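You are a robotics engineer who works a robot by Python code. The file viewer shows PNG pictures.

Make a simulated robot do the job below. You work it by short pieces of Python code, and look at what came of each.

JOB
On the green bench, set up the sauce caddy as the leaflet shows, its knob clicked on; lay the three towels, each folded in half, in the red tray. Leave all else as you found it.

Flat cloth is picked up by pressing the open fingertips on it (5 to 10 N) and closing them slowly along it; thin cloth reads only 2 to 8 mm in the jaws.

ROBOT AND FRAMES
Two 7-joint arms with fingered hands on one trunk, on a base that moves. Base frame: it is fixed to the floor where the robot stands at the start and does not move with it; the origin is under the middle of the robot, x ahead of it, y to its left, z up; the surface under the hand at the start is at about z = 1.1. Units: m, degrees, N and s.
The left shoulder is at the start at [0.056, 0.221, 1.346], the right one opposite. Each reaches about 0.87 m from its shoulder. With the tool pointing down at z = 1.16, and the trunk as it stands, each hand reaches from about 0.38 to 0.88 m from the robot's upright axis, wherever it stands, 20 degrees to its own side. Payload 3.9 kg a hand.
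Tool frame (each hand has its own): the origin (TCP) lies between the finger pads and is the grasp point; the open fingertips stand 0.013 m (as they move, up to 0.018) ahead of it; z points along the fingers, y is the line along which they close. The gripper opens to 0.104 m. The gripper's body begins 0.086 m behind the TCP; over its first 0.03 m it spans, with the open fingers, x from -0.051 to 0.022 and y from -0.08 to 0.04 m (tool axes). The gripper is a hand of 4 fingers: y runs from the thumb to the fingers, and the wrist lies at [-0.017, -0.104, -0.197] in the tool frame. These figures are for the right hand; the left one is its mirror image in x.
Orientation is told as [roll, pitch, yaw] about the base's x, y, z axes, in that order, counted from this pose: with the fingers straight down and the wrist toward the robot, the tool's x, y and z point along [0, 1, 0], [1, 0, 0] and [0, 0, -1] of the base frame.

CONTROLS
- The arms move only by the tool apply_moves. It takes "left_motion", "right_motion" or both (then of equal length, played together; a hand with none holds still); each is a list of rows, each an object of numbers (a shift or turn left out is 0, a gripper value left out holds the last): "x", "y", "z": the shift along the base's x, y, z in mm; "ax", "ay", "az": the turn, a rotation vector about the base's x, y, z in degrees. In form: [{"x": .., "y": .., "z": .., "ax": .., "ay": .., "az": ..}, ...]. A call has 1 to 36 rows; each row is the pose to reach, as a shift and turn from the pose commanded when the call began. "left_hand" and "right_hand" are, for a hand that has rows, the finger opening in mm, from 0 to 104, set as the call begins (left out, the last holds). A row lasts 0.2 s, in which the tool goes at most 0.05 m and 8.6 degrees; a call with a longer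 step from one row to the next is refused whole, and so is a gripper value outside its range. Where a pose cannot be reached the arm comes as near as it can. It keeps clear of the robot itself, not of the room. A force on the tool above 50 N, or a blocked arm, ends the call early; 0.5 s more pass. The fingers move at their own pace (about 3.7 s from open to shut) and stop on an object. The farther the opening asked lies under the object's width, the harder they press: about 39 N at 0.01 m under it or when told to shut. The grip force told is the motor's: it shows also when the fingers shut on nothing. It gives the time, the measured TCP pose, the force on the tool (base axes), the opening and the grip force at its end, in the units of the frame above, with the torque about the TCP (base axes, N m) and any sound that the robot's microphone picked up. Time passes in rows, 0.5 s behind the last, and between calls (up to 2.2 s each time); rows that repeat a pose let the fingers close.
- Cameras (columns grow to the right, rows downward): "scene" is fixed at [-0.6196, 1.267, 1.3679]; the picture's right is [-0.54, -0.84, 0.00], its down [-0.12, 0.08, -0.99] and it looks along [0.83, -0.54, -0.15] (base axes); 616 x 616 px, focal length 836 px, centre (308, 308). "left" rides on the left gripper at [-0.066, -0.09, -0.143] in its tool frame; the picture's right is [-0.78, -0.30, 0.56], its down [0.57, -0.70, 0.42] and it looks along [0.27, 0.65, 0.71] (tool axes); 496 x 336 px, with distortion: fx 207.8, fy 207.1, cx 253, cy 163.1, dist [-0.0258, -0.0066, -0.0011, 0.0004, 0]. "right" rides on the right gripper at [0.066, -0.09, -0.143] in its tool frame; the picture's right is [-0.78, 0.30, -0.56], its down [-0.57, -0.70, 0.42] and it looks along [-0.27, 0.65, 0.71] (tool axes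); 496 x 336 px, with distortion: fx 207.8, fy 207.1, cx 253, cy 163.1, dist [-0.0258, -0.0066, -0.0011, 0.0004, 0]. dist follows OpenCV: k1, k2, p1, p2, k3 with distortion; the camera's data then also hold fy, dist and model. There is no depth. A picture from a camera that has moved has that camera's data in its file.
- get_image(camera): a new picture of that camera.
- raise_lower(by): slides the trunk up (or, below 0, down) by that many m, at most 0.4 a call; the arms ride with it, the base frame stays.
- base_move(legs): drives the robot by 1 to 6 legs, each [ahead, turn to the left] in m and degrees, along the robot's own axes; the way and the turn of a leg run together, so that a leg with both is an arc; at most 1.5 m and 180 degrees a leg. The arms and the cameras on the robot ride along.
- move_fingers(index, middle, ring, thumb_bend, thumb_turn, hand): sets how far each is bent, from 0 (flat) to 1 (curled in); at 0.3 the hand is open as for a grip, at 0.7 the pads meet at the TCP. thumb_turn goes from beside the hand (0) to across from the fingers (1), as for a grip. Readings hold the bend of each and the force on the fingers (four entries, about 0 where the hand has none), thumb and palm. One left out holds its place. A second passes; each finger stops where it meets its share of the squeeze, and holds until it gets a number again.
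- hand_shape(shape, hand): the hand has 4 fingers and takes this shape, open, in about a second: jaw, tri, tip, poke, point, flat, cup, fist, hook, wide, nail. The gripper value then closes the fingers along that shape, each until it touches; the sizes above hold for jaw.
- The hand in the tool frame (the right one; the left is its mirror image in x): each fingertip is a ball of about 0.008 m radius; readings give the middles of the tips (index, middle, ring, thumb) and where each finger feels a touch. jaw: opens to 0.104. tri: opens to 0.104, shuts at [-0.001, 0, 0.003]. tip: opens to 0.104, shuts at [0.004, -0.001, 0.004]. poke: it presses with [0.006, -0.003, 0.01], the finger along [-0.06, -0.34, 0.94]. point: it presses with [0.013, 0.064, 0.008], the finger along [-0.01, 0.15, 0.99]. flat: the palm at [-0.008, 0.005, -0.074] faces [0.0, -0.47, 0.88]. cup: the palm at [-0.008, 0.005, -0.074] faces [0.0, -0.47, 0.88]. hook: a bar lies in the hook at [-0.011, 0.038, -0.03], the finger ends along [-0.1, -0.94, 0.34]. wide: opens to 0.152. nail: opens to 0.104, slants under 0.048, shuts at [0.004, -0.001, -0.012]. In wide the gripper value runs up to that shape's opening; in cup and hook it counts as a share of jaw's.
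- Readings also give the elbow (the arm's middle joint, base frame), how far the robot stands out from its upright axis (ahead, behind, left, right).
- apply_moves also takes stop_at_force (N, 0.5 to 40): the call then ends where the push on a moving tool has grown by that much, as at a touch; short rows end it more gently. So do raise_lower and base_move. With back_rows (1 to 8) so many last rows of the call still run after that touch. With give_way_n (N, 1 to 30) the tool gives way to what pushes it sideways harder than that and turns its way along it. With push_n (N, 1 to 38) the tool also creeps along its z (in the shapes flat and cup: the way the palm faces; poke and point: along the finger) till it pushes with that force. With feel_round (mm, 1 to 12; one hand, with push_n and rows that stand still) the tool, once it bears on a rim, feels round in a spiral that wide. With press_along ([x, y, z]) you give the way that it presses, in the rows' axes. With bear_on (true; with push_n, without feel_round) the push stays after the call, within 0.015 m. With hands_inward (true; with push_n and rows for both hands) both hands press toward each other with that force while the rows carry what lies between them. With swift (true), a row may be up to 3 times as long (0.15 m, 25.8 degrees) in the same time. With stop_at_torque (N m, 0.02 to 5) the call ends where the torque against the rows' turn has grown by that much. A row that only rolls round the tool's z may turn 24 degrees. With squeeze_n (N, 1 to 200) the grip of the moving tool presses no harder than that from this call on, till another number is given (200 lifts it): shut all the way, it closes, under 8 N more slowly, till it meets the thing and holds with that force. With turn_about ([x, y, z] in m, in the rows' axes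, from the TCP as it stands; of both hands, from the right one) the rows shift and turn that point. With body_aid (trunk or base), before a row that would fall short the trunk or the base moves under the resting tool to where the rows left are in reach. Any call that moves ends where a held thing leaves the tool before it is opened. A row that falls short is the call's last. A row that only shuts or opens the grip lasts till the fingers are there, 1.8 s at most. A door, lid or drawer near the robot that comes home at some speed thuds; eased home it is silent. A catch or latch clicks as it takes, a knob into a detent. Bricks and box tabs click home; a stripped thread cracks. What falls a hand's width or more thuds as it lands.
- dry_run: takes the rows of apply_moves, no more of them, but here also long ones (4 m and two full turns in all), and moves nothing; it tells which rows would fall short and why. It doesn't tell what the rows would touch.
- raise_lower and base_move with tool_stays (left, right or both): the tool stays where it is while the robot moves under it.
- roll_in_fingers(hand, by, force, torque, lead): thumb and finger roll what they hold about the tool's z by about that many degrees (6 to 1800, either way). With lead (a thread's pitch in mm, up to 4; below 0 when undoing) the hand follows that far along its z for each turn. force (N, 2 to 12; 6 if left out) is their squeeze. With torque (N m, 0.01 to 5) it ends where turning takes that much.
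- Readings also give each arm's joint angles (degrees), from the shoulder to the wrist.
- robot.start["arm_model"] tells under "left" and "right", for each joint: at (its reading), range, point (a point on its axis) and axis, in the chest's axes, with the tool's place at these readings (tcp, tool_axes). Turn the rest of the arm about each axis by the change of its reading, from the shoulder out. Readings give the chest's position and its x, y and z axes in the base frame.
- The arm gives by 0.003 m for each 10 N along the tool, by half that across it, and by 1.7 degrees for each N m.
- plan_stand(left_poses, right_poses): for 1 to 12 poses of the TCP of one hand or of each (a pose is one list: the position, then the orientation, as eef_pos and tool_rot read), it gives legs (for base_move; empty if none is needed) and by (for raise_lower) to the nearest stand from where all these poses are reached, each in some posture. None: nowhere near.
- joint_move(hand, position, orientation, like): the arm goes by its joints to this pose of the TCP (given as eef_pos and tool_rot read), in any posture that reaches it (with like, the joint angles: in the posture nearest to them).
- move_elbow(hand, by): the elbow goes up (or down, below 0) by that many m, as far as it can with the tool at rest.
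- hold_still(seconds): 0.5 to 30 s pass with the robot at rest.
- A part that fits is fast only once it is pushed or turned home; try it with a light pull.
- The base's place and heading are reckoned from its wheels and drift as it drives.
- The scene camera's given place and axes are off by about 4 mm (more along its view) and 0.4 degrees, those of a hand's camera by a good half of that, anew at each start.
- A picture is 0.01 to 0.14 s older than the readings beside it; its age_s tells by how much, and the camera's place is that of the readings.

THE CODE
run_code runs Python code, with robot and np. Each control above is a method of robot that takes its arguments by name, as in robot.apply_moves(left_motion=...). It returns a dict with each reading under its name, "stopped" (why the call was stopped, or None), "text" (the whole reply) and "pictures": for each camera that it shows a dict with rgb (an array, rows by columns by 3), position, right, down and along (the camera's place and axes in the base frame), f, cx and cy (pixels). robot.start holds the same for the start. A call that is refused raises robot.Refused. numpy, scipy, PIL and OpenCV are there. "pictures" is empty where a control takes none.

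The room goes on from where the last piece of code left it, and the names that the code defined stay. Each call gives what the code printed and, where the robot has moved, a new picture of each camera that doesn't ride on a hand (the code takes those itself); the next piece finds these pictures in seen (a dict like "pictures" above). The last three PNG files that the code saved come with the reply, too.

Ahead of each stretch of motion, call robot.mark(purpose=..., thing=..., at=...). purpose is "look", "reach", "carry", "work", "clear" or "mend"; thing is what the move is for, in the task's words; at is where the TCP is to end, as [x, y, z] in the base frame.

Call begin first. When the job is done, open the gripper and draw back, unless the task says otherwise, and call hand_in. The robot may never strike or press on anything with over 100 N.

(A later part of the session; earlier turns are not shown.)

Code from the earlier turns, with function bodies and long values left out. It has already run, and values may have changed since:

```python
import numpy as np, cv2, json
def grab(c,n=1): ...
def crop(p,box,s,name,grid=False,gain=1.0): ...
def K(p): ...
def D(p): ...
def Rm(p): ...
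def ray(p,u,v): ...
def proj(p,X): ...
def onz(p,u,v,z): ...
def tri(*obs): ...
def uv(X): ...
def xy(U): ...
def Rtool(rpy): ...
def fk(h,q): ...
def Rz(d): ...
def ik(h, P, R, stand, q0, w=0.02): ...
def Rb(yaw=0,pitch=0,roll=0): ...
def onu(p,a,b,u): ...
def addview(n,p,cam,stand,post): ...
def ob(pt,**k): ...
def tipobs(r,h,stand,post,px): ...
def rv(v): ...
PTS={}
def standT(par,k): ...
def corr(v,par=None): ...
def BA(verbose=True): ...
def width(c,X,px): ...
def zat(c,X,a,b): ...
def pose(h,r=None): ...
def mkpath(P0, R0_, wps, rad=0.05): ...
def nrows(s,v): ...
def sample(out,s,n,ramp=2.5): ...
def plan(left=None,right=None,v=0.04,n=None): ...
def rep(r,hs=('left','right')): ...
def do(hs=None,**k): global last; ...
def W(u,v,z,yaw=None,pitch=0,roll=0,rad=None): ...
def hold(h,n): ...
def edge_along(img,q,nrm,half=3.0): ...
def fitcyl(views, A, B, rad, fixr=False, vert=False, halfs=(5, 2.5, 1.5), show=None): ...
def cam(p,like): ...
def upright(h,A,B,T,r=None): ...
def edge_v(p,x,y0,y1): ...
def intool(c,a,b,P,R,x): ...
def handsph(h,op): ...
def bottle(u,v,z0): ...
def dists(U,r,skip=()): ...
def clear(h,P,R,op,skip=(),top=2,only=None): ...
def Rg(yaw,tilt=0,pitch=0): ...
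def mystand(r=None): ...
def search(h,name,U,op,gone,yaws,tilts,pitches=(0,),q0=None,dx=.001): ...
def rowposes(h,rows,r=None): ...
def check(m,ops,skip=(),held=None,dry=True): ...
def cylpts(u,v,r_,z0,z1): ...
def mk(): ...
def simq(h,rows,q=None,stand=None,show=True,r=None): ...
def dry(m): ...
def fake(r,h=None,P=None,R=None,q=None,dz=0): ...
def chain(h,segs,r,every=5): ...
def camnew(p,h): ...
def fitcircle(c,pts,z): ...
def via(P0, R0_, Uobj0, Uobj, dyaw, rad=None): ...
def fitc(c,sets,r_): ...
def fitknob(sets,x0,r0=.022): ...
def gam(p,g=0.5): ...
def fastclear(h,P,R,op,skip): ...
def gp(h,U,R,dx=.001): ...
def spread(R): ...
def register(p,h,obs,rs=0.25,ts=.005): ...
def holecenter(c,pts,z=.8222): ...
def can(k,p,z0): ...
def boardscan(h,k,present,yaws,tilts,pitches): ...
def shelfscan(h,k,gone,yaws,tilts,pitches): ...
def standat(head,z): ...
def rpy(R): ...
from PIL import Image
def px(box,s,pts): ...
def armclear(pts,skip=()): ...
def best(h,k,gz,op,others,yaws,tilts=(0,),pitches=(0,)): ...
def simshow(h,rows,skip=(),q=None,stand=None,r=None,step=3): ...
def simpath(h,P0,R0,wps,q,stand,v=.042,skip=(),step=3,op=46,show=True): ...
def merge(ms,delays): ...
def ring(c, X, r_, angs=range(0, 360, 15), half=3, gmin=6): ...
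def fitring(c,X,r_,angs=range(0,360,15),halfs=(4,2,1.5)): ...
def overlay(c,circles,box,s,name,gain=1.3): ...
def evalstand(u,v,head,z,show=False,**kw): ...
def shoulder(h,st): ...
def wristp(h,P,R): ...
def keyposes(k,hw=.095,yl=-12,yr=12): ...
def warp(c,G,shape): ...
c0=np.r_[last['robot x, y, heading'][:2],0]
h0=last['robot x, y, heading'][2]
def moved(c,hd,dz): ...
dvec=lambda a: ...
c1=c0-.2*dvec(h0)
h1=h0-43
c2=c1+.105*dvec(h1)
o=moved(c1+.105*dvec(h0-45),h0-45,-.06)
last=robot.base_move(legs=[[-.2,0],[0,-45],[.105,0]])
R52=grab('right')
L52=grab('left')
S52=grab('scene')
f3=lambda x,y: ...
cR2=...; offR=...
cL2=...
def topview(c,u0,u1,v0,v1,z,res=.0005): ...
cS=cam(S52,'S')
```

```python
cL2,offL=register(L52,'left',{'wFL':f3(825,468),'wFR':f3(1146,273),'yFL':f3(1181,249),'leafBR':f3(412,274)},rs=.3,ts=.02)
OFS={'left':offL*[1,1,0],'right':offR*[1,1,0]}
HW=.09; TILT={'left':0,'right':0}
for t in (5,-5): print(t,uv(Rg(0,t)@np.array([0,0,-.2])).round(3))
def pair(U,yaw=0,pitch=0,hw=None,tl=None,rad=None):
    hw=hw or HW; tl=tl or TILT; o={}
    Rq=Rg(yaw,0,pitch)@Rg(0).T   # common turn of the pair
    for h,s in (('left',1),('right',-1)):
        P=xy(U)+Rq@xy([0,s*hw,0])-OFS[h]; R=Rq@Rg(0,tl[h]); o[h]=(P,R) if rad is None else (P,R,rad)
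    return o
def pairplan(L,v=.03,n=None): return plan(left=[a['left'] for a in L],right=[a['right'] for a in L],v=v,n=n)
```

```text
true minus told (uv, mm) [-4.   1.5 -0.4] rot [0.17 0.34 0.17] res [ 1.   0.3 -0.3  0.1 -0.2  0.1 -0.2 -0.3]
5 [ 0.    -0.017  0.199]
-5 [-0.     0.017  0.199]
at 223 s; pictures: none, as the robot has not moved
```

```python
TILT={'left':-3,'right':6}
UW=(.516,.409); VT=-.0145
def liftpath(U,yaw):
    u,v=U; f=lambda a: v+(VT-v)*a
    return [pair((u-.02,v,.86),yaw,-2,rad=.03),pair((.458,v,.97),yaw,-8,rad=.06),pair((.452,f(.55),1.03),yaw/2,-14,rad=.1),pair((.452,VT,1.17),0,-26,rad=.08),pair((.465,VT,1.32),0,-36,rad=.05),pair((.62,VT,1.325),0,-34,rad=.05),pair((.70,VT,1.29),0,-32)]
laypath=[pair((.705,VT,1.25),0,-30,rad=.02),pair((.64,VT,1.18),0,-27,rad=.05),pair((.58,VT,1.145),0,-24)]
def simall(L,q0=None,P0=None,op=5,step=4,show=True):
    out={}
    for h in ('left','right'):
        print(h); P,R=(P0 or {}).get(h,pose(h))[:2]
        out[h]=simpath(h,P,R,[a[h] for a in L],(q0 or {}).get(h,last[h+'_joint angles']),mystand(),step=step,op=op,show=show)
    return out
hov=pair((*UW,.803),-2)
app=[pair((UW[0]-.01,UW[1],.87),-2,rad=.04),hov]
m=pairplan(app,v=.035); check(m,{'left':60,'right':60})
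q1=simall(app,op=60)
q2=simall(liftpath(UW,-2)+laypath,q1,hov)
```

```text
left 9 rows; clearance [(6, 20.6, 'post', 'wrist'), (7, 16.0, 'post', 'wrist'), (8, 13.8, 'bench', 'ring')]
right 9 rows; clearance [(7, 18.4, 'bench', 'ring'), (8, 12.1, 'bench', 'ring')]
hand-hand min 0.024
every row is in reach
left
    (0, [51, 118, -80, 138, 36, -35, 82], 0.0, [0.05, 0.65, 1.33], (168, 'shelf'), (39.7, 'shelf', 'middle'), [0.45, 0.499, 0.992])
    (4, [46, 94, -83, 114, 32, -26, 78], 0.0, [0.14, 0.65, 1.25], (59, 'post'), (43.5, 'post', 'wrist'), [0.51, 0.498, 0.87])
    (7, [41, 84, -83, 102, 23, -23, 82], 0.0, [0.16, 0.64, 1.2], (27, 'post'), (13.8, 'bench', 'ring'), [0.523, 0.497, 0.803])
   rows 8 worst arm ((27, 'post'), 7) hand ((13.8, 'bench', 'ring'), 7) max err 0.0 j6 -35 j4 138
right
    (0, [60, 16, -71, 107, 23, -90, 77], 0.0, [0.26, -0.09, 1.09], (166, 'trayF'), (58.8, 'shelf', 'ring'), [0.431, 0.291, 0.981])
    (4, [65, 6, -86, 74, 27, -68, 96], 0.0, [0.26, -0.03, 1.1], (89, 'shelf'), (48.1, 'bench', 'ring'), [0.506, 0.316, 0.839])
    (6, [63, 3, -89, 67, 26, -63, 97], 0.0, [0.26, -0.02, 1.09], (99, 'shelf'), (12.1, 'bench', 'ring'), [0.511, 0.316, 0.803])
   rows 7 worst arm ((89, 'shelf'), 4) hand ((12.1, 'bench', 'ring'), 6) max err 0.0 j6 -90 j4 107
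left
    (0, [41, 85, -83, 103, 23, -23, 83], 0.0, [0.15, 0.65, 1.21], (30, 'post'), (16.2, 'post', 'wrist'), [0.52, 0.497, 0.811])
    (4, [41, 111, -77, 129, 19, -24, 91], 0.0, [0.08, 0.66, 1.31], (128, 'post'), (46.5, 'shelf', 'middle'), [0.472, 0.488, 0.952])
    (8, [8, 67, -25, 142, 20, -74, 66], 0.0, [0.11, 0.63, 1.1], (180, 'shelf'), (34.5, 'shelf', 'middle'), [0.46, 0.337, 1.012])
    (12, [44, 47, -51, 138, 12, -99, 79], 0.0, [0.25, 0.53, 1.1], (145, 'post'), (44.4, 'shelf', 'middle'), [0.457, 0.188, 1.086])
    (16, [69, 28, -55, 124, 13, -112, 80], 0.0, [0.33, 0.41, 1.16], (159, 'shelf'), (79.6, 'trayF', 'ring'), [0.46, 0.079, 1.207])
    (20, [82, 30, -49, 107, 18, -102, 72], 0.0, [0.34, 0.4, 1.23], (180, 'shelf'), (168.6, 'trayF', 'thumb'), [0.539, 0.074, 1.322])
    (24, [89, 28, -59, 75, 26, -74, 70], 0.0, [0.34, 0.38, 1.26], (179, 'trayF'), (35.2, 'wall', 'middle'), [0.698, 0.074, 1.286])
    (28, [75, 32, -61, 98, 20, -85, 80], 0.0, [0.33, 0.42, 1.19], (124, 'trayF'), (29.4, 'trayL', 'ring'), [0.613, 0.074, 1.162])
    (30, [72, 33, -61, 103, 19, -89, 82], 0.0, [0.33, 0.42, 1.18], (129, 'trayF'), (8.5, 'trayF', 'thumb'), [0.584, 0.074, 1.145])
   rows 31 worst arm ((30, 'post'), 0) hand ((8.5, 'trayF', 'thumb'), 30) max err 0.0 j6 -113 j4 142
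right
    (0, [63, 3, -88, 69, 25, -64, 97], 0.0, [0.26, -0.02, 1.09], (99, 'shelf'), (20.3, 'bench', 'ring'), [0.509, 0.316, 0.811])
    (4, [56, 8, -72, 97, 11, -89, 88], 0.0, [0.25, -0.06, 1.07], (154, 'shelf'), (56.6, 'shelf', 'middle'), [0.46, 0.307, 0.952])
    (8, [37, 26, -55, 124, 3, -93, 70], 0.0, [0.18, -0.16, 1.02], (170, 'trayF'), (44.1, 'shelf', 'middle'), [0.45, 0.156, 1.012])
    (12, [22, 40, -28, 140, 14, -87, 53], 0.0, [0.11, -0.24, 1.02], (205, 'trayF'), (36.2, 'trayF', 'middle'), [0.45, 0.007, 1.086])
    (16, [26, 29, 3, 141, 27, -95, 27], 0.0, [0.14, -0.21, 1.01], (237, 'bench'), (81.5, 'trayF', 'ring'), [0.454, -0.103, 1.207])
    (20, [47, 42, -1, 122, 35, -87, 32], 0.0, [0.2, -0.24, 1.11], (214, 'shelf2'), (168.6, 'trayF', 'thumb'), [0.534, -0.107, 1.322])
    (24, [61, 39, -16, 86, 34, -67, 27], 0.0, [0.25, -0.21, 1.16], (150, 'trayF'), (40.3, 'wall', 'middle'), [0.692, -0.107, 1.286])
    (28, [38, 47, -17, 110, 33, -68, 37], 0.0, [0.17, -0.26, 1.09], (129, 'trayF'), (22.6, 'trayR', 'ring'), [0.607, -0.107, 1.162])
    (30, [33, 51, -17, 117, 35, -68, 41], 0.0, [0.14, -0.28, 1.09], (135, 'trayF'), (5.0, 'trayF', 'thumb'), [0.579, -0.107, 1.145])
   rows 31 worst arm ((99, 'shelf'), 0) hand ((5.0, 'trayF', 'thumb'), 30) max err 0.0 j6 -95 j4 142
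at 223 s; pictures: scene
```

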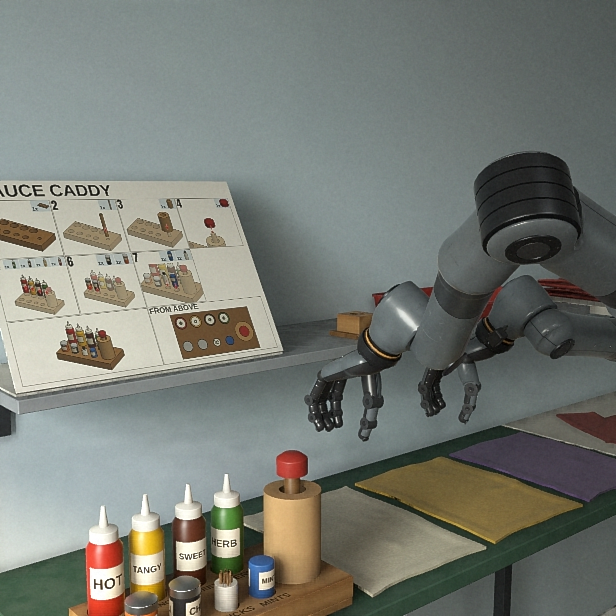

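```python
TILT={'left':-1,'right':7}
def liftpath(U,yaw):
    u,v=U
    return [pair((u-.015,v,.85),yaw,-2,rad=.03),pair((.47,v-.01,.945),yaw,-3,rad=.05),pair((.462,.20,1.01),yaw/2,-6,rad=.1),pair((.462,.10,1.15),0,-14,rad=.1),pair((.478,.02,1.305),0,-28,rad=.06),pair((.62,VT,1.315),0,-30,rad=.05),pair((.70,VT,1.285),0,-30)]
hov=pair((*UW,.80),-2,-1.5)
app=[pair((UW[0]-.01,UW[1],.87),-2,-1.5,rad=.04),hov]
m=pairplan(app,v=.035); check(m,{'left':60,'right':60})
q1=simall(app,op=60,show=False)
q2=simall(liftpath(UW,-2)+laypath,q1,hov,step=2)
```

```text
left 9 rows; clearance [(7, 18.5, 'bench', 'thumb'), (8, 12.0, 'bench', 'thumb')]
right 9 rows; clearance [(7, 15.9, 'bench', 'ring'), (8, 9.6, 'bench', 'ring')]
hand-hand min 0.022
every row is in reach
left
   rows 8 worst arm ((33, 'post'), 7) hand ((12.0, 'bench', 'thumb'), 7) max err 0.0 j6 -35 j4 138
right
   rows 8 worst arm ((96, 'shelf'), 4) hand ((9.6, 'bench', 'ring'), 7) max err 0.0 j6 -90 j4 108
left
    (0, [40, 85, -84, 103, 17, -24, 87], 0.0, [0.16, 0.64, 1.2], (35, 'post'), (20.2, 'bench', 'ring'), [0.521, 0.497, 0.808])
    (2, [42, 95, -81, 116, 23, -27, 83], 0.0, [0.13, 0.66, 1.25], (66, 'post'), (50.4, 'post', 'wrist'), [0.501, 0.495, 0.871])
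    (4, [45, 105, -77, 130, 32, -33, 80], 0.0, [0.1, 0.66, 1.29], (122, 'shelf'), (43.8, 'shelf', 'palm'), [0.479, 0.47, 0.944])
    (6, [45, 99, -68, 137, 33, -49, 83], 0.0, [0.12, 0.65, 1.27], (140, 'shelf'), (29.4, 'shelf', 'middle'), [0.473, 0.395, 0.975])
    (8, [50, 87, -66, 141, 34, -65, 86], 0.0, [0.17, 0.64, 1.24], (159, 'shelf'), (23.8, 'shelf', 'middle'), [0.469, 0.319, 1.007])
    (10, [56, 74, -60, 141, 37, -81, 87], 0.0, [0.22, 0.61, 1.22], (192, 'shelf'), (20.9, 'shelf', 'middle'), [0.467, 0.255, 1.059])
    (12, [63, 63, -55, 139, 39, -95, 87], 0.0, [0.27, 0.56, 1.21], (202, 'post'), (50.1, 'shelf', 'middle'), [0.467, 0.207, 1.126])
    (14, [71, 51, -51, 133, 38, -105, 85], 0.0, [0.3, 0.51, 1.22], (199, 'shelf'), (65.7, 'trayF', 'index'), [0.471, 0.165, 1.197])
    (16, [78, 40, -48, 124, 33, -111, 79], 0.0, [0.33, 0.45, 1.23], (185, 'shelf'), (127.4, 'trayF', 'thumb'), [0.48, 0.126, 1.27])
    (18, [87, 37, -52, 109, 32, -102, 76], 0.0, [0.33, 0.42, 1.27], (202, 'shelf'), (156.2, 'trayF', 'thumb'), [0.539, 0.095, 1.309])
    (20, [93, 36, -61, 92, 34, -87, 75], 0.0, [0.33, 0.4, 1.29], (220, 'shelf'), (112.4, 'wall', 'middle'), [0.62, 0.077, 1.311])
    (22, [95, 31, -67, 74, 34, -73, 73], 0.0, [0.33, 0.38, 1.29], (189, 'trayF'), (35.8, 'wall', 'middle'), [0.697, 0.074, 1.283])
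    (24, [87, 34, -69, 84, 29, -74, 80], 0.0, [0.34, 0.4, 1.26], (143, 'trayF'), (55.4, 'wall', 'middle'), [0.676, 0.074, 1.214])
    (26, [80, 36, -68, 99, 25, -82, 86], 0.0, [0.33, 0.43, 1.22], (128, 'trayF'), (29.2, 'trayL', 'ring'), [0.613, 0.074, 1.162])
    (28, [77, 37, -68, 105, 24, -86, 87], 0.0, [0.33, 0.43, 1.21], (133, 'trayF'), (8.5, 'trayF', 'thumb'), [0.584, 0.074, 1.145])
    (28, [77, 37, -68, 105, 24, -86, 87], 0.0, [0.33, 0.43, 1.21], (133, 'trayF'), (8.5, 'trayF', 'thumb'), [0.584, 0.074, 1.145])
   rows 29 worst arm ((35, 'post'), 0) hand ((8.5, 'trayF', 'thumb'), 28) max err 0.0 j6 -111 j4 141
right
    (0, [60, 3, -86, 69, 20, -64, 97], 0.0, [0.25, -0.03, 1.08], (105, 'shelf'), (17.1, 'bench', 'ring'), [0.509, 0.316, 0.808])
    (2, [56, 6, -76, 82, 16, -76, 91], 0.0, [0.24, -0.05, 1.06], (107, 'shelf'), (80.2, 'bench', 'ring'), [0.49, 0.314, 0.871])
    (4, [52, 9, -67, 97, 12, -88, 83], 0.0, [0.23, -0.07, 1.05], (135, 'shelf'), (52.4, 'shelf', 'palm'), [0.467, 0.289, 0.944])
    (6, [44, 19, -59, 111, 11, -92, 75], 0.0, [0.21, -0.12, 1.03], (135, 'trayF'), (40.1, 'shelf', 'middle'), [0.462, 0.213, 0.975])
    (8, [37, 26, -49, 123, 12, -94, 66], 0.0, [0.18, -0.17, 1.02], (144, 'trayF'), (32.1, 'trayF', 'middle'), [0.46, 0.137, 1.008])
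    (10, [34, 32, -38, 131, 18, -96, 59], 0.0, [0.17, -0.2, 1.03], (169, 'trayF'), (18.5, 'trayF', 'middle'), [0.46, 0.074, 1.059])
    (12, [34, 32, -25, 135, 22, -101, 50], 0.0, [0.17, -0.2, 1.03], (205, 'trayF'), (28.3, 'trayF', 'middle'), [0.461, 0.026, 1.126])
    (14, [38, 33, -13, 136, 28, -103, 44], 0.0, [0.19, -0.21, 1.05], (227, 'trayF'), (64.4, 'trayF', 'ring'), [0.466, -0.017, 1.197])
    (16, [44, 36, -4, 133, 34, -103, 39], 0.0, [0.2, -0.22, 1.09], (224, 'shelf2'), (127.3, 'trayF', 'ring'), [0.475, -0.055, 1.27])
    (18, [50, 37, -3, 120, 34, -94, 32], 0.0, [0.22, -0.22, 1.11], (206, 'shelf2'), (156.2, 'trayF', 'thumb'), [0.534, -0.087, 1.309])
    (20, [56, 39, -8, 103, 35, -82, 29], 0.0, [0.24, -0.22, 1.14], (187, 'trayF'), (117.3, 'wall', 'middle'), [0.615, -0.104, 1.311])
    (22, [62, 38, -15, 85, 35, -69, 26], 0.0, [0.25, -0.2, 1.16], (150, 'trayF'), (40.7, 'wall', 'middle'), [0.691, -0.107, 1.283])
    (24, [51, 39, -16, 94, 32, -67, 29], 0.0, [0.22, -0.22, 1.12], (124, 'trayF'), (60.5, 'wall', 'middle'), [0.67, -0.107, 1.214])
    (26, [38, 43, -14, 110, 32, -70, 34], 0.0, [0.17, -0.25, 1.08], (128, 'trayF'), (22.5, 'trayR', 'ring'), [0.607, -0.107, 1.162])
    (28, [33, 46, -14, 116, 32, -71, 37], 0.0, [0.15, -0.26, 1.07], (135, 'trayF'), (5.0, 'trayF', 'thumb'), [0.579, -0.107, 1.145])
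    (28, [33, 46, -14, 116, 32, -71, 37], 0.0, [0.15, -0.26, 1.07], (135, 'trayF'), (5.0, 'trayF', 'thumb'), [0.579, -0.107, 1.145])
   rows 29 worst arm ((103, 'shelf'), 1) hand ((5.0, 'trayF', 'thumb'), 28) max err 0.0 j6 -104 j4 136
at 223 s; pictures: scene
```

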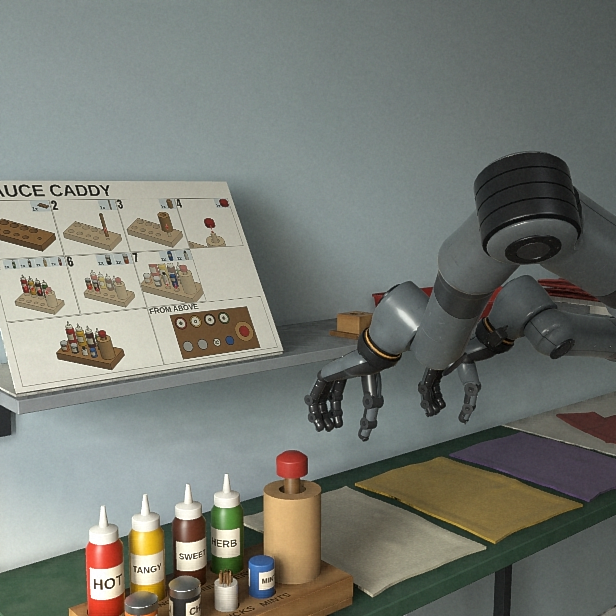

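```python
robot.mark(purpose='reach',thing='white towel',at=pair((*UW,.792),-2)['right'][0].tolist())
do(**m,left_hand=60,right_hand=60)
R53=grab('right'); L53=grab('left'); S53=grab('scene')
Image.fromarray(R53['rgb']).resize((992,672),Image.BICUBIC).save('a.png'); Image.fromarray(L53['rgb']).resize((992,672),Image.BICUBIC).save('b.png'); crop(S53,(230,380,530,616),4,'c.png',gain=1.2)
```

```text
t 225.3 stopped: None
left joints allow a turn about the tool's z of: [140.0, -50.0]
right joints allow a turn about the tool's z of: [30.0, -60.0]
left uv [0.5216 0.4977 0.8013] rot [-0.9, -1.6, 5.5] F [-0.5, -0.1, 0.1] T [0.01, -0.05, 0.02] gap 0.058 grip 0.1 ff [0.0, 0.1, 0.0, 0.1, 0.0, 0.0]
   q [38.3, 83.0, -81.2, 101.8, 17.6, -24.8, 85.4] elbow [0.15 0.64 1.19] tips [[-0.0094, 0.0369, 0.004], [0.0117, 0.0373, 0.0032], [0.0333, 0.0369, -0.0009], [-0.0004, -0.039, 0.0035]]
right uv [0.5099 0.3161 0.8004] rot [7.0, -1.8, 5.2] F [0.2, 0.2, -0.2] T [-0.01, 0.01, 0.0] gap 0.0594 grip 0.0 ff [0.0, 0.1, 0.0, 0.0, 0.1, 0.0]
   q [53.5, 0.4, -78.9, 65.4, 13.1, -64.3, 90.7] elbow [ 0.23 -0.02  1.05] tips [[0.0092, 0.038, 0.0032], [-0.011, 0.0385, 0.0043], [-0.033, 0.0384, -0.0005], [0.0007, -0.0387, 0.0033]]
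chest [-0.0838, 0.1556, 1.2214]
at 225 s; pictures: scene, a.png, b.png, c.png
```

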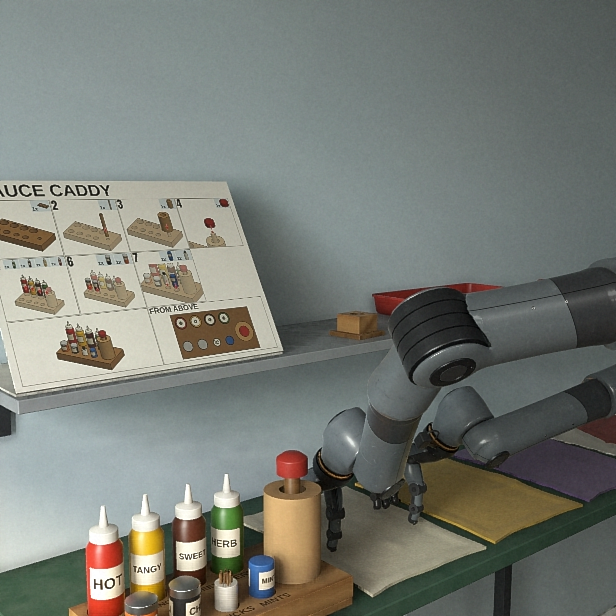

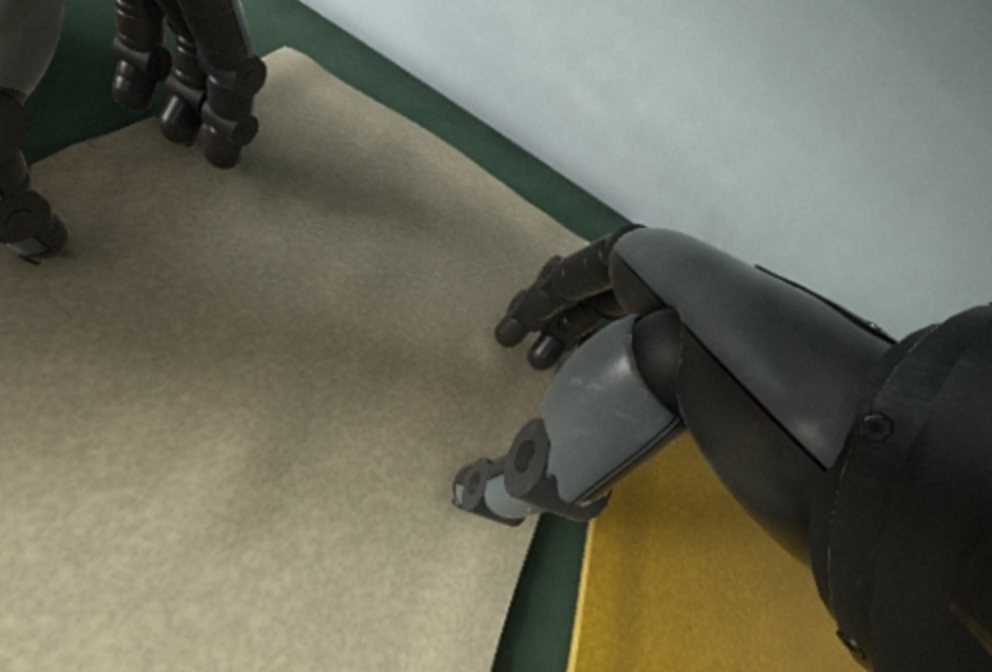

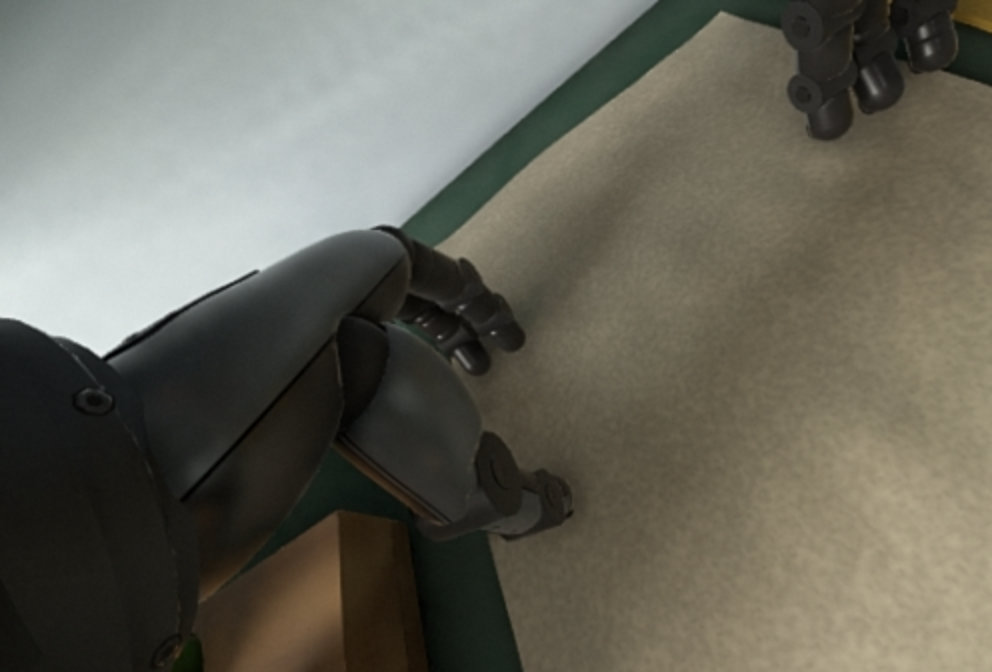

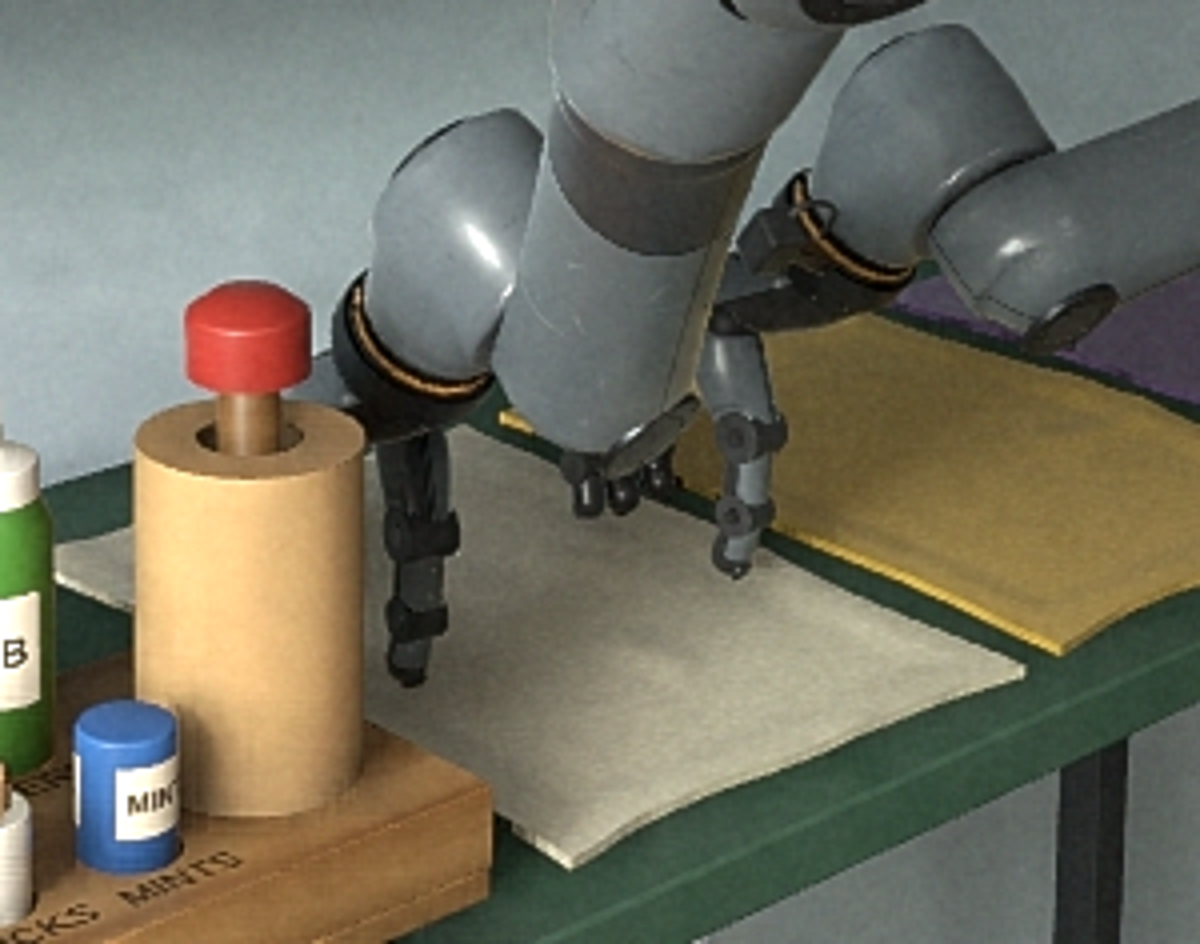

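```python
f2=lambda x,y:(x/2-.5,y/2-.5)
cR2,oR=register(R53,'right',{'wFL':f2(287,46)},rs=.15,ts=.01); cL2,oL=register(L53,'left',{'wFR':f2(722,11),'bFR':f2(337,511)},rs=.2,ts=.01)
cS=cam(S53,'S')
for h,o in (('left',oL),('right',oR)):
    P,R=pose(h); T=P+np.array(last[h+'_fingertips'])@R.T+OFS[h]; print(h,np.round([uv(t) for t in T],4).tolist())
    print('  scene px of thumb/index tips',np.round((proj(cS,T[[3,0]])+.5-[230,380])*4))
Image.fromarray(np.hstack([topview(c,.42,.73,.24,.59,.782,.0006) for c in (cL2,cR2)])).save('a.png')
```

```text
true minus told (uv, mm) [-1.2 -0.  -0.1] rot [-0.  0.  0.] res [-0.  0.]
true minus told (uv, mm) [ 0.   1.4 -2.1] rot [0.02 0.07 0.01] res [ 0.   0.1  0.  -0. ]
left [[0.5543, 0.4885, 0.7985], [0.5554, 0.5096, 0.799], [0.5556, 0.5313, 0.8027], [0.4788, 0.5, 0.7967]]
  scene px of thumb/index tips [[414. 663.]
 [312. 591.]]
right [[0.5497, 0.3271, 0.7995], [0.5496, 0.3072, 0.796], [0.5485, 0.2848, 0.7981], [0.4728, 0.3216, 0.796]]
  scene px of thumb/index tips [[731. 552.]
 [594. 495.]]
at 225 s; pictures: a.png
```

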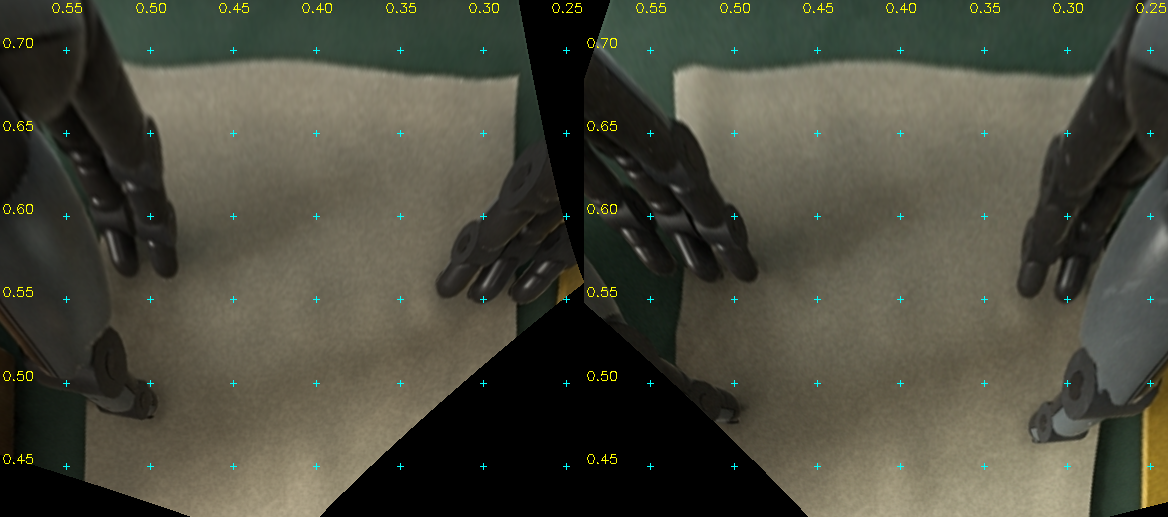

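```python
PL,RL=pose('left'); PR,RR=pose('right')
m=plan(left=[(PL+xy([0,0,-.007]),Rg(-2,-1,-.7))],right=[(PR+xy([.003,0,-.006]),Rg(-2,7,-1.5))],n=2)
m={k:r+[r[-1]]*4 for k,r in m.items()}
robot.mark(purpose='work',thing='white towel',at=(PR+xy([.003,0,-.01])).tolist())
do(**m,push_n=7)
print(last['text'][:400])
print(last['left_touch'],last['right_touch'])
```

```text
t 226.6 stopped: None
left joints allow a turn about the tool's z of: [120.0, -40.0]
right joints allow a turn about the tool's z of: [20.0, -60.0]
left uv [0.5219 0.4971 0.795 ] rot [-1.0, -0.9, 5.3] F [0.0, 1.1, 8.4] T [0.1, 0.1, 0.11] gap 0.0615 grip 0.0 ff [0.1, 0.0, 0.0, 0.1, 0.0, 0.0]
   q [38.9, 81.8, -82.0, 100.2, 19.5, -24.2, 83.8] elbow [0.16 0.64 1.19] tips [[-0.0102, 0.0379, 0.004], [0.011, 0.0376, 0.0037], [0.0333, 0.0369, -0.0009], [-0.0004, -0.039, 0.0035]]
right uv [0.5117 0.3163 0.7944] rot [6.8, -1.5, 5.2] F [-1.1, -2.2, 7.0] T [-0.11, -0.06, -0.03] gap 0.0598 grip 0.0 ff [0.1, 0.1, 0.1, 0.0, 0.0, 0.0]
   q [53.6, -1.0, -78.9, 62.4, 13.6, -62.9, 90.2] elbow [ 0.23 -0.01  1.05] tips [[0.0092, 0.038, 0.0032], [-0.0113, 0.0368, 0.0045], [-0.0323, 0.0374, 0.0008], [0.0006, -0.0395, 0.0027]]
chest [-0.086, 0.1543, 1.2215]
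t: 226.6
left_eef_pos: [0.4535, 0.5602, 0.795]
left_tool_rot: [-1.0, -0.9, 5.3]
left_contact_force: [0.0, 1.1, 8.4]
left_mean force: [0.06, 1.35, 8.98]
left_ft_torque: [0.1, 0.1, 0.11]
left_finger_gap: 0.0615
left_gripper_force: 0.0
left_shape: jaw
left_bend: [0.47, 0.47, 0.47, 0.45, 1.0]
left_finger forces: [0.1, 0.0, 0.0, 0.1, 0.0, 0.0]
left_fingertips: [[-0.0102, 0.0379, 0.004], [0.011, 0.0376,
Traceback (most recent call last):
  File "code147", line 7, in <module>
    print(last['left_touch'],last['right_touch'])
          ~~~~^^^^^^^^^^^^^^
KeyError: 'left_touch'
at 227 s; pictures: scene
```

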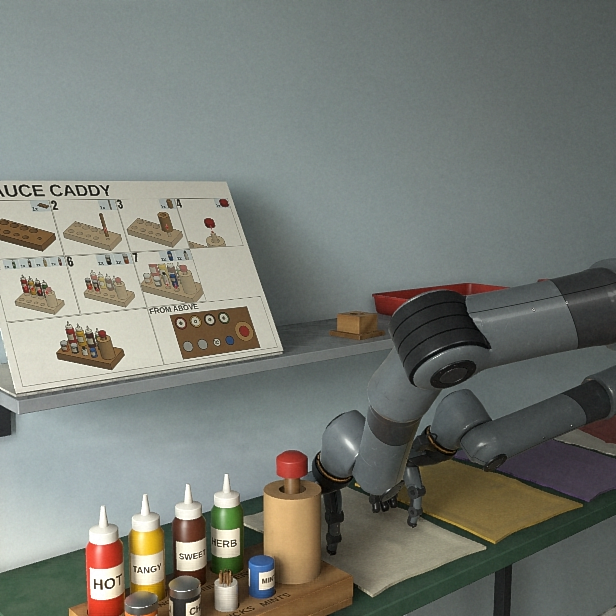

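```python
do(**hold('left',4),**hold('right',4),left_hand=0,right_hand=0,push_n=7,squeeze_n=200)
R54=grab('right'); L54=grab('left'); S54=grab('scene')
Image.fromarray(R54['rgb']).resize((992,672),Image.BICUBIC).save('a.png'); Image.fromarray(L54['rgb']).resize((992,672),Image.BICUBIC).save('b.png'); crop(S54,(230,380,530,616),4,'c.png',gain=1.2)
```

```text
t 230.7 stopped: None
left joints allow a turn about the tool's z of: [120.0, -40.0]
right joints allow a turn about the tool's z of: [20.0, -60.0]
left uv [0.5228 0.4951 0.7987] rot [-1.3, -1.1, 5.2] F [2.0, -1.2, 7.6] T [-0.05, -0.08, 0.02] gap 0.0 grip 38.9 ff [0.1, 0.0, 0.0, 0.0, 0.0, 0.1]
   q [39.1, 82.2, -81.8, 100.8, 19.8, -24.1, 83.7] elbow [0.16 0.64 1.19] tips [[-0.0071, 0.0027, 0.0041], [0.0109, 0.0025, 0.004], [0.0288, 0.0004, -0.0007], [0.0001, -0.0138, 0.0016]]
right uv [0.5119 0.3183 0.7937] rot [7.0, -1.9, 5.5] F [-1.1, 1.0, 7.7] T [-0.15, -0.12, 0.04] gap 0.0076 grip 38.5 ff [0.0, 0.1, 0.0, 0.1, 0.0, 0.1]
   q [53.5, -1.1, -79.2, 62.3, 13.0, -62.4, 90.4] elbow [ 0.23 -0.01  1.05] tips [[0.006, -0.0103, -0.0014], [-0.0116, 0.0221, 0.0013], [-0.0299, 0.0099, -0.0003], [-0.0044, 0.0098, -0.0057]]
chest [-0.0856, 0.1543, 1.2216]
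at 231 s; pictures: scene, a.png, b.png, c.png
```

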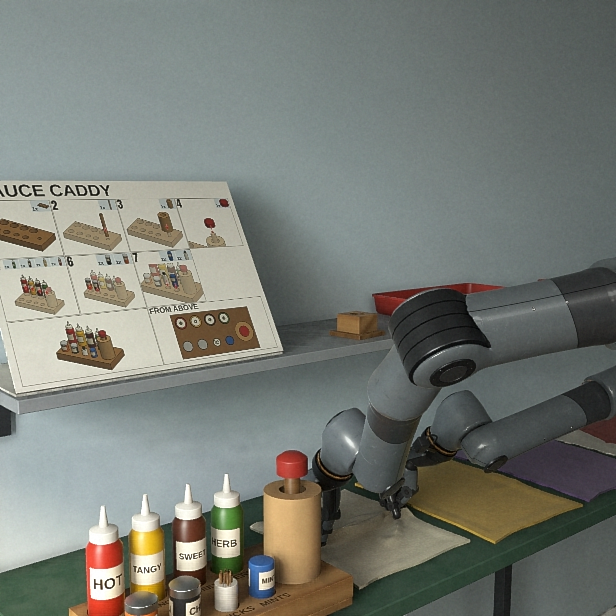

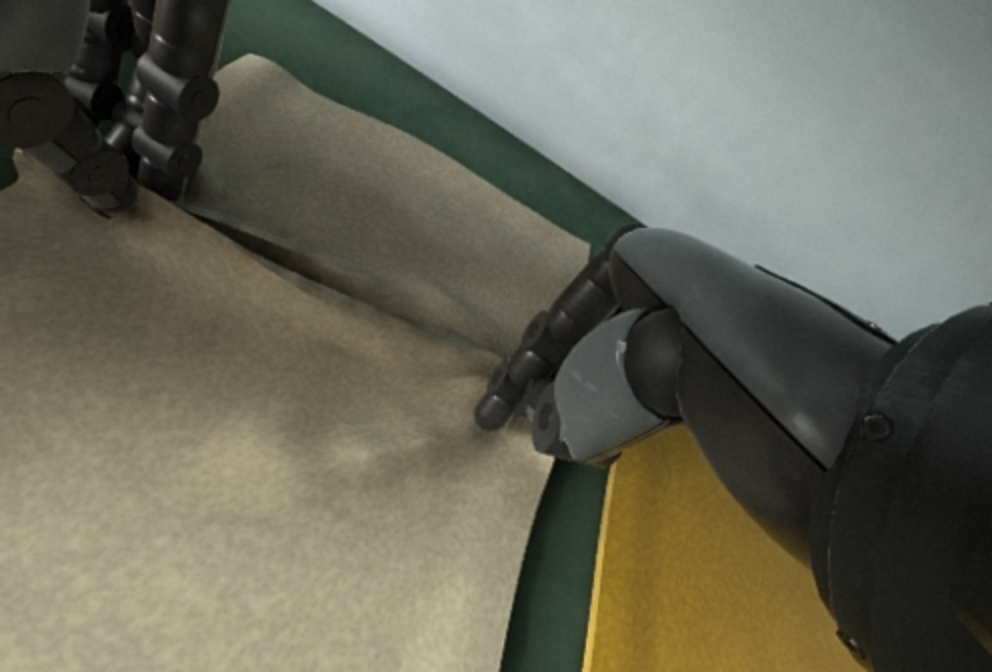

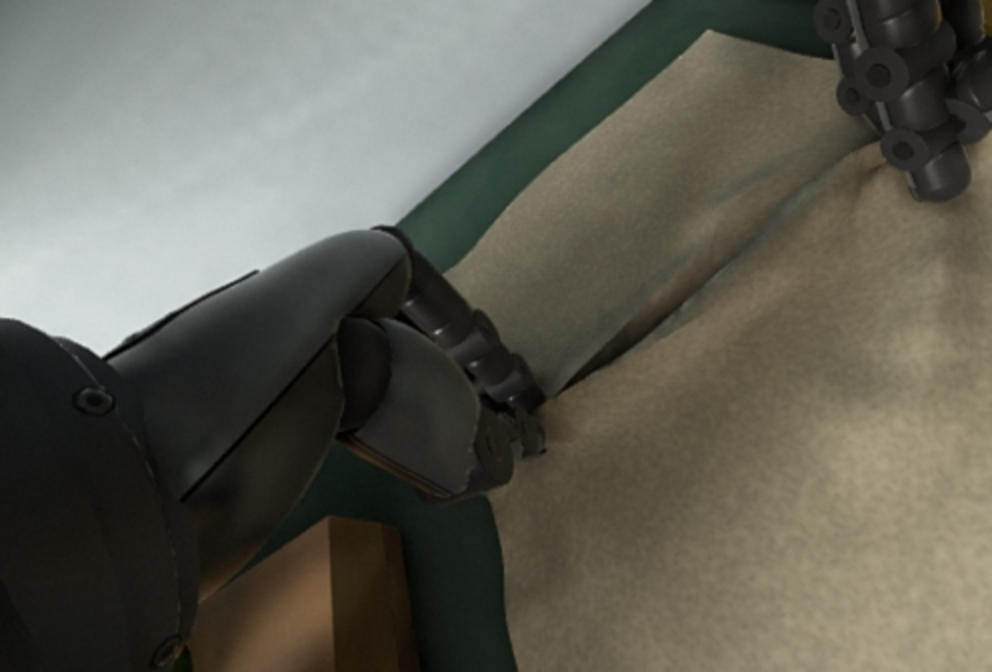

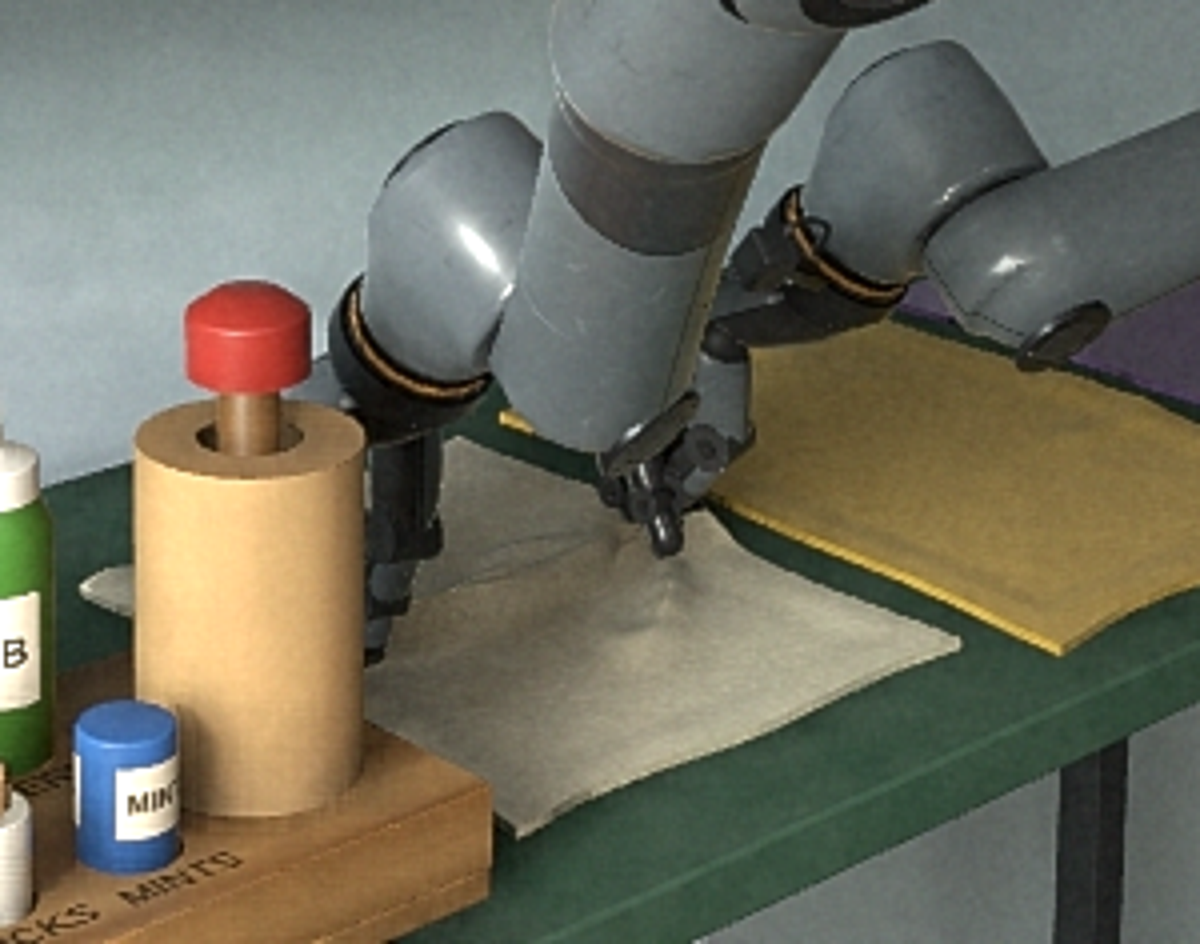

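```python
crop(R54,(0,0,150,150),6,'a.png',gain=2.0); crop(L54,(346,0,496,150),6,'b.png',gain=2.0)
Image.fromarray(np.hstack([np.array(Image.fromarray(np.clip(c['rgb']*2.0,0,255).astype(np.uint8)).crop(b).resize((720,720),Image.BICUBIC)) for c,b in ((L54,(200,140,320,260)),(R54,(200,140,320,260)))])).save('c.png')
print([l for l in last['text'].split('\n') if 'bend' in l or 'mean' in l or 'touch' in l])
cR2=camnew(R54,'right'); cL2=camnew(L54,'left'); cS=cam(S54,'S')
print('wFL',uv(onz(cR2,*f2(250,55),.783)),'wFR',uv(onz(cL2,*f2(710,30),.783)),uv(onz(cR2,*f2(589,245),.783)))
f4=lambda x,y:(230+x/4-.5,380+y/4-.5)
print('near',uv(onz(cS,*f4(520,833),.782)),uv(onz(cS,*f4(960,641),.782)),'before',uv(onz(cS,*f4(570,862),.782)),uv(onz(cS,*f4(1025,670),.782)))
```

```text
['left_mean force: [1.65, -0.83, 9.18]', 'left_bend: [0.7, 0.71, 0.72, 0.64, 1.0]', 'right_mean force: [-0.74, 1.4, 6.47]', 'right_bend: [0.75, 0.61, 0.68, 0.76, 1.0]']
wFL [0.6471 0.5355 0.783 ] wFR [0.6743 0.2893 0.783 ] [0.6736 0.2919 0.783 ]
near [0.3717 0.5461 0.782 ] [0.3718 0.2935 0.782 ] before [0.3447 0.5476 0.782 ] [0.3373 0.2956 0.782 ]
at 231 s; pictures: a.png, b.png, c.png
```

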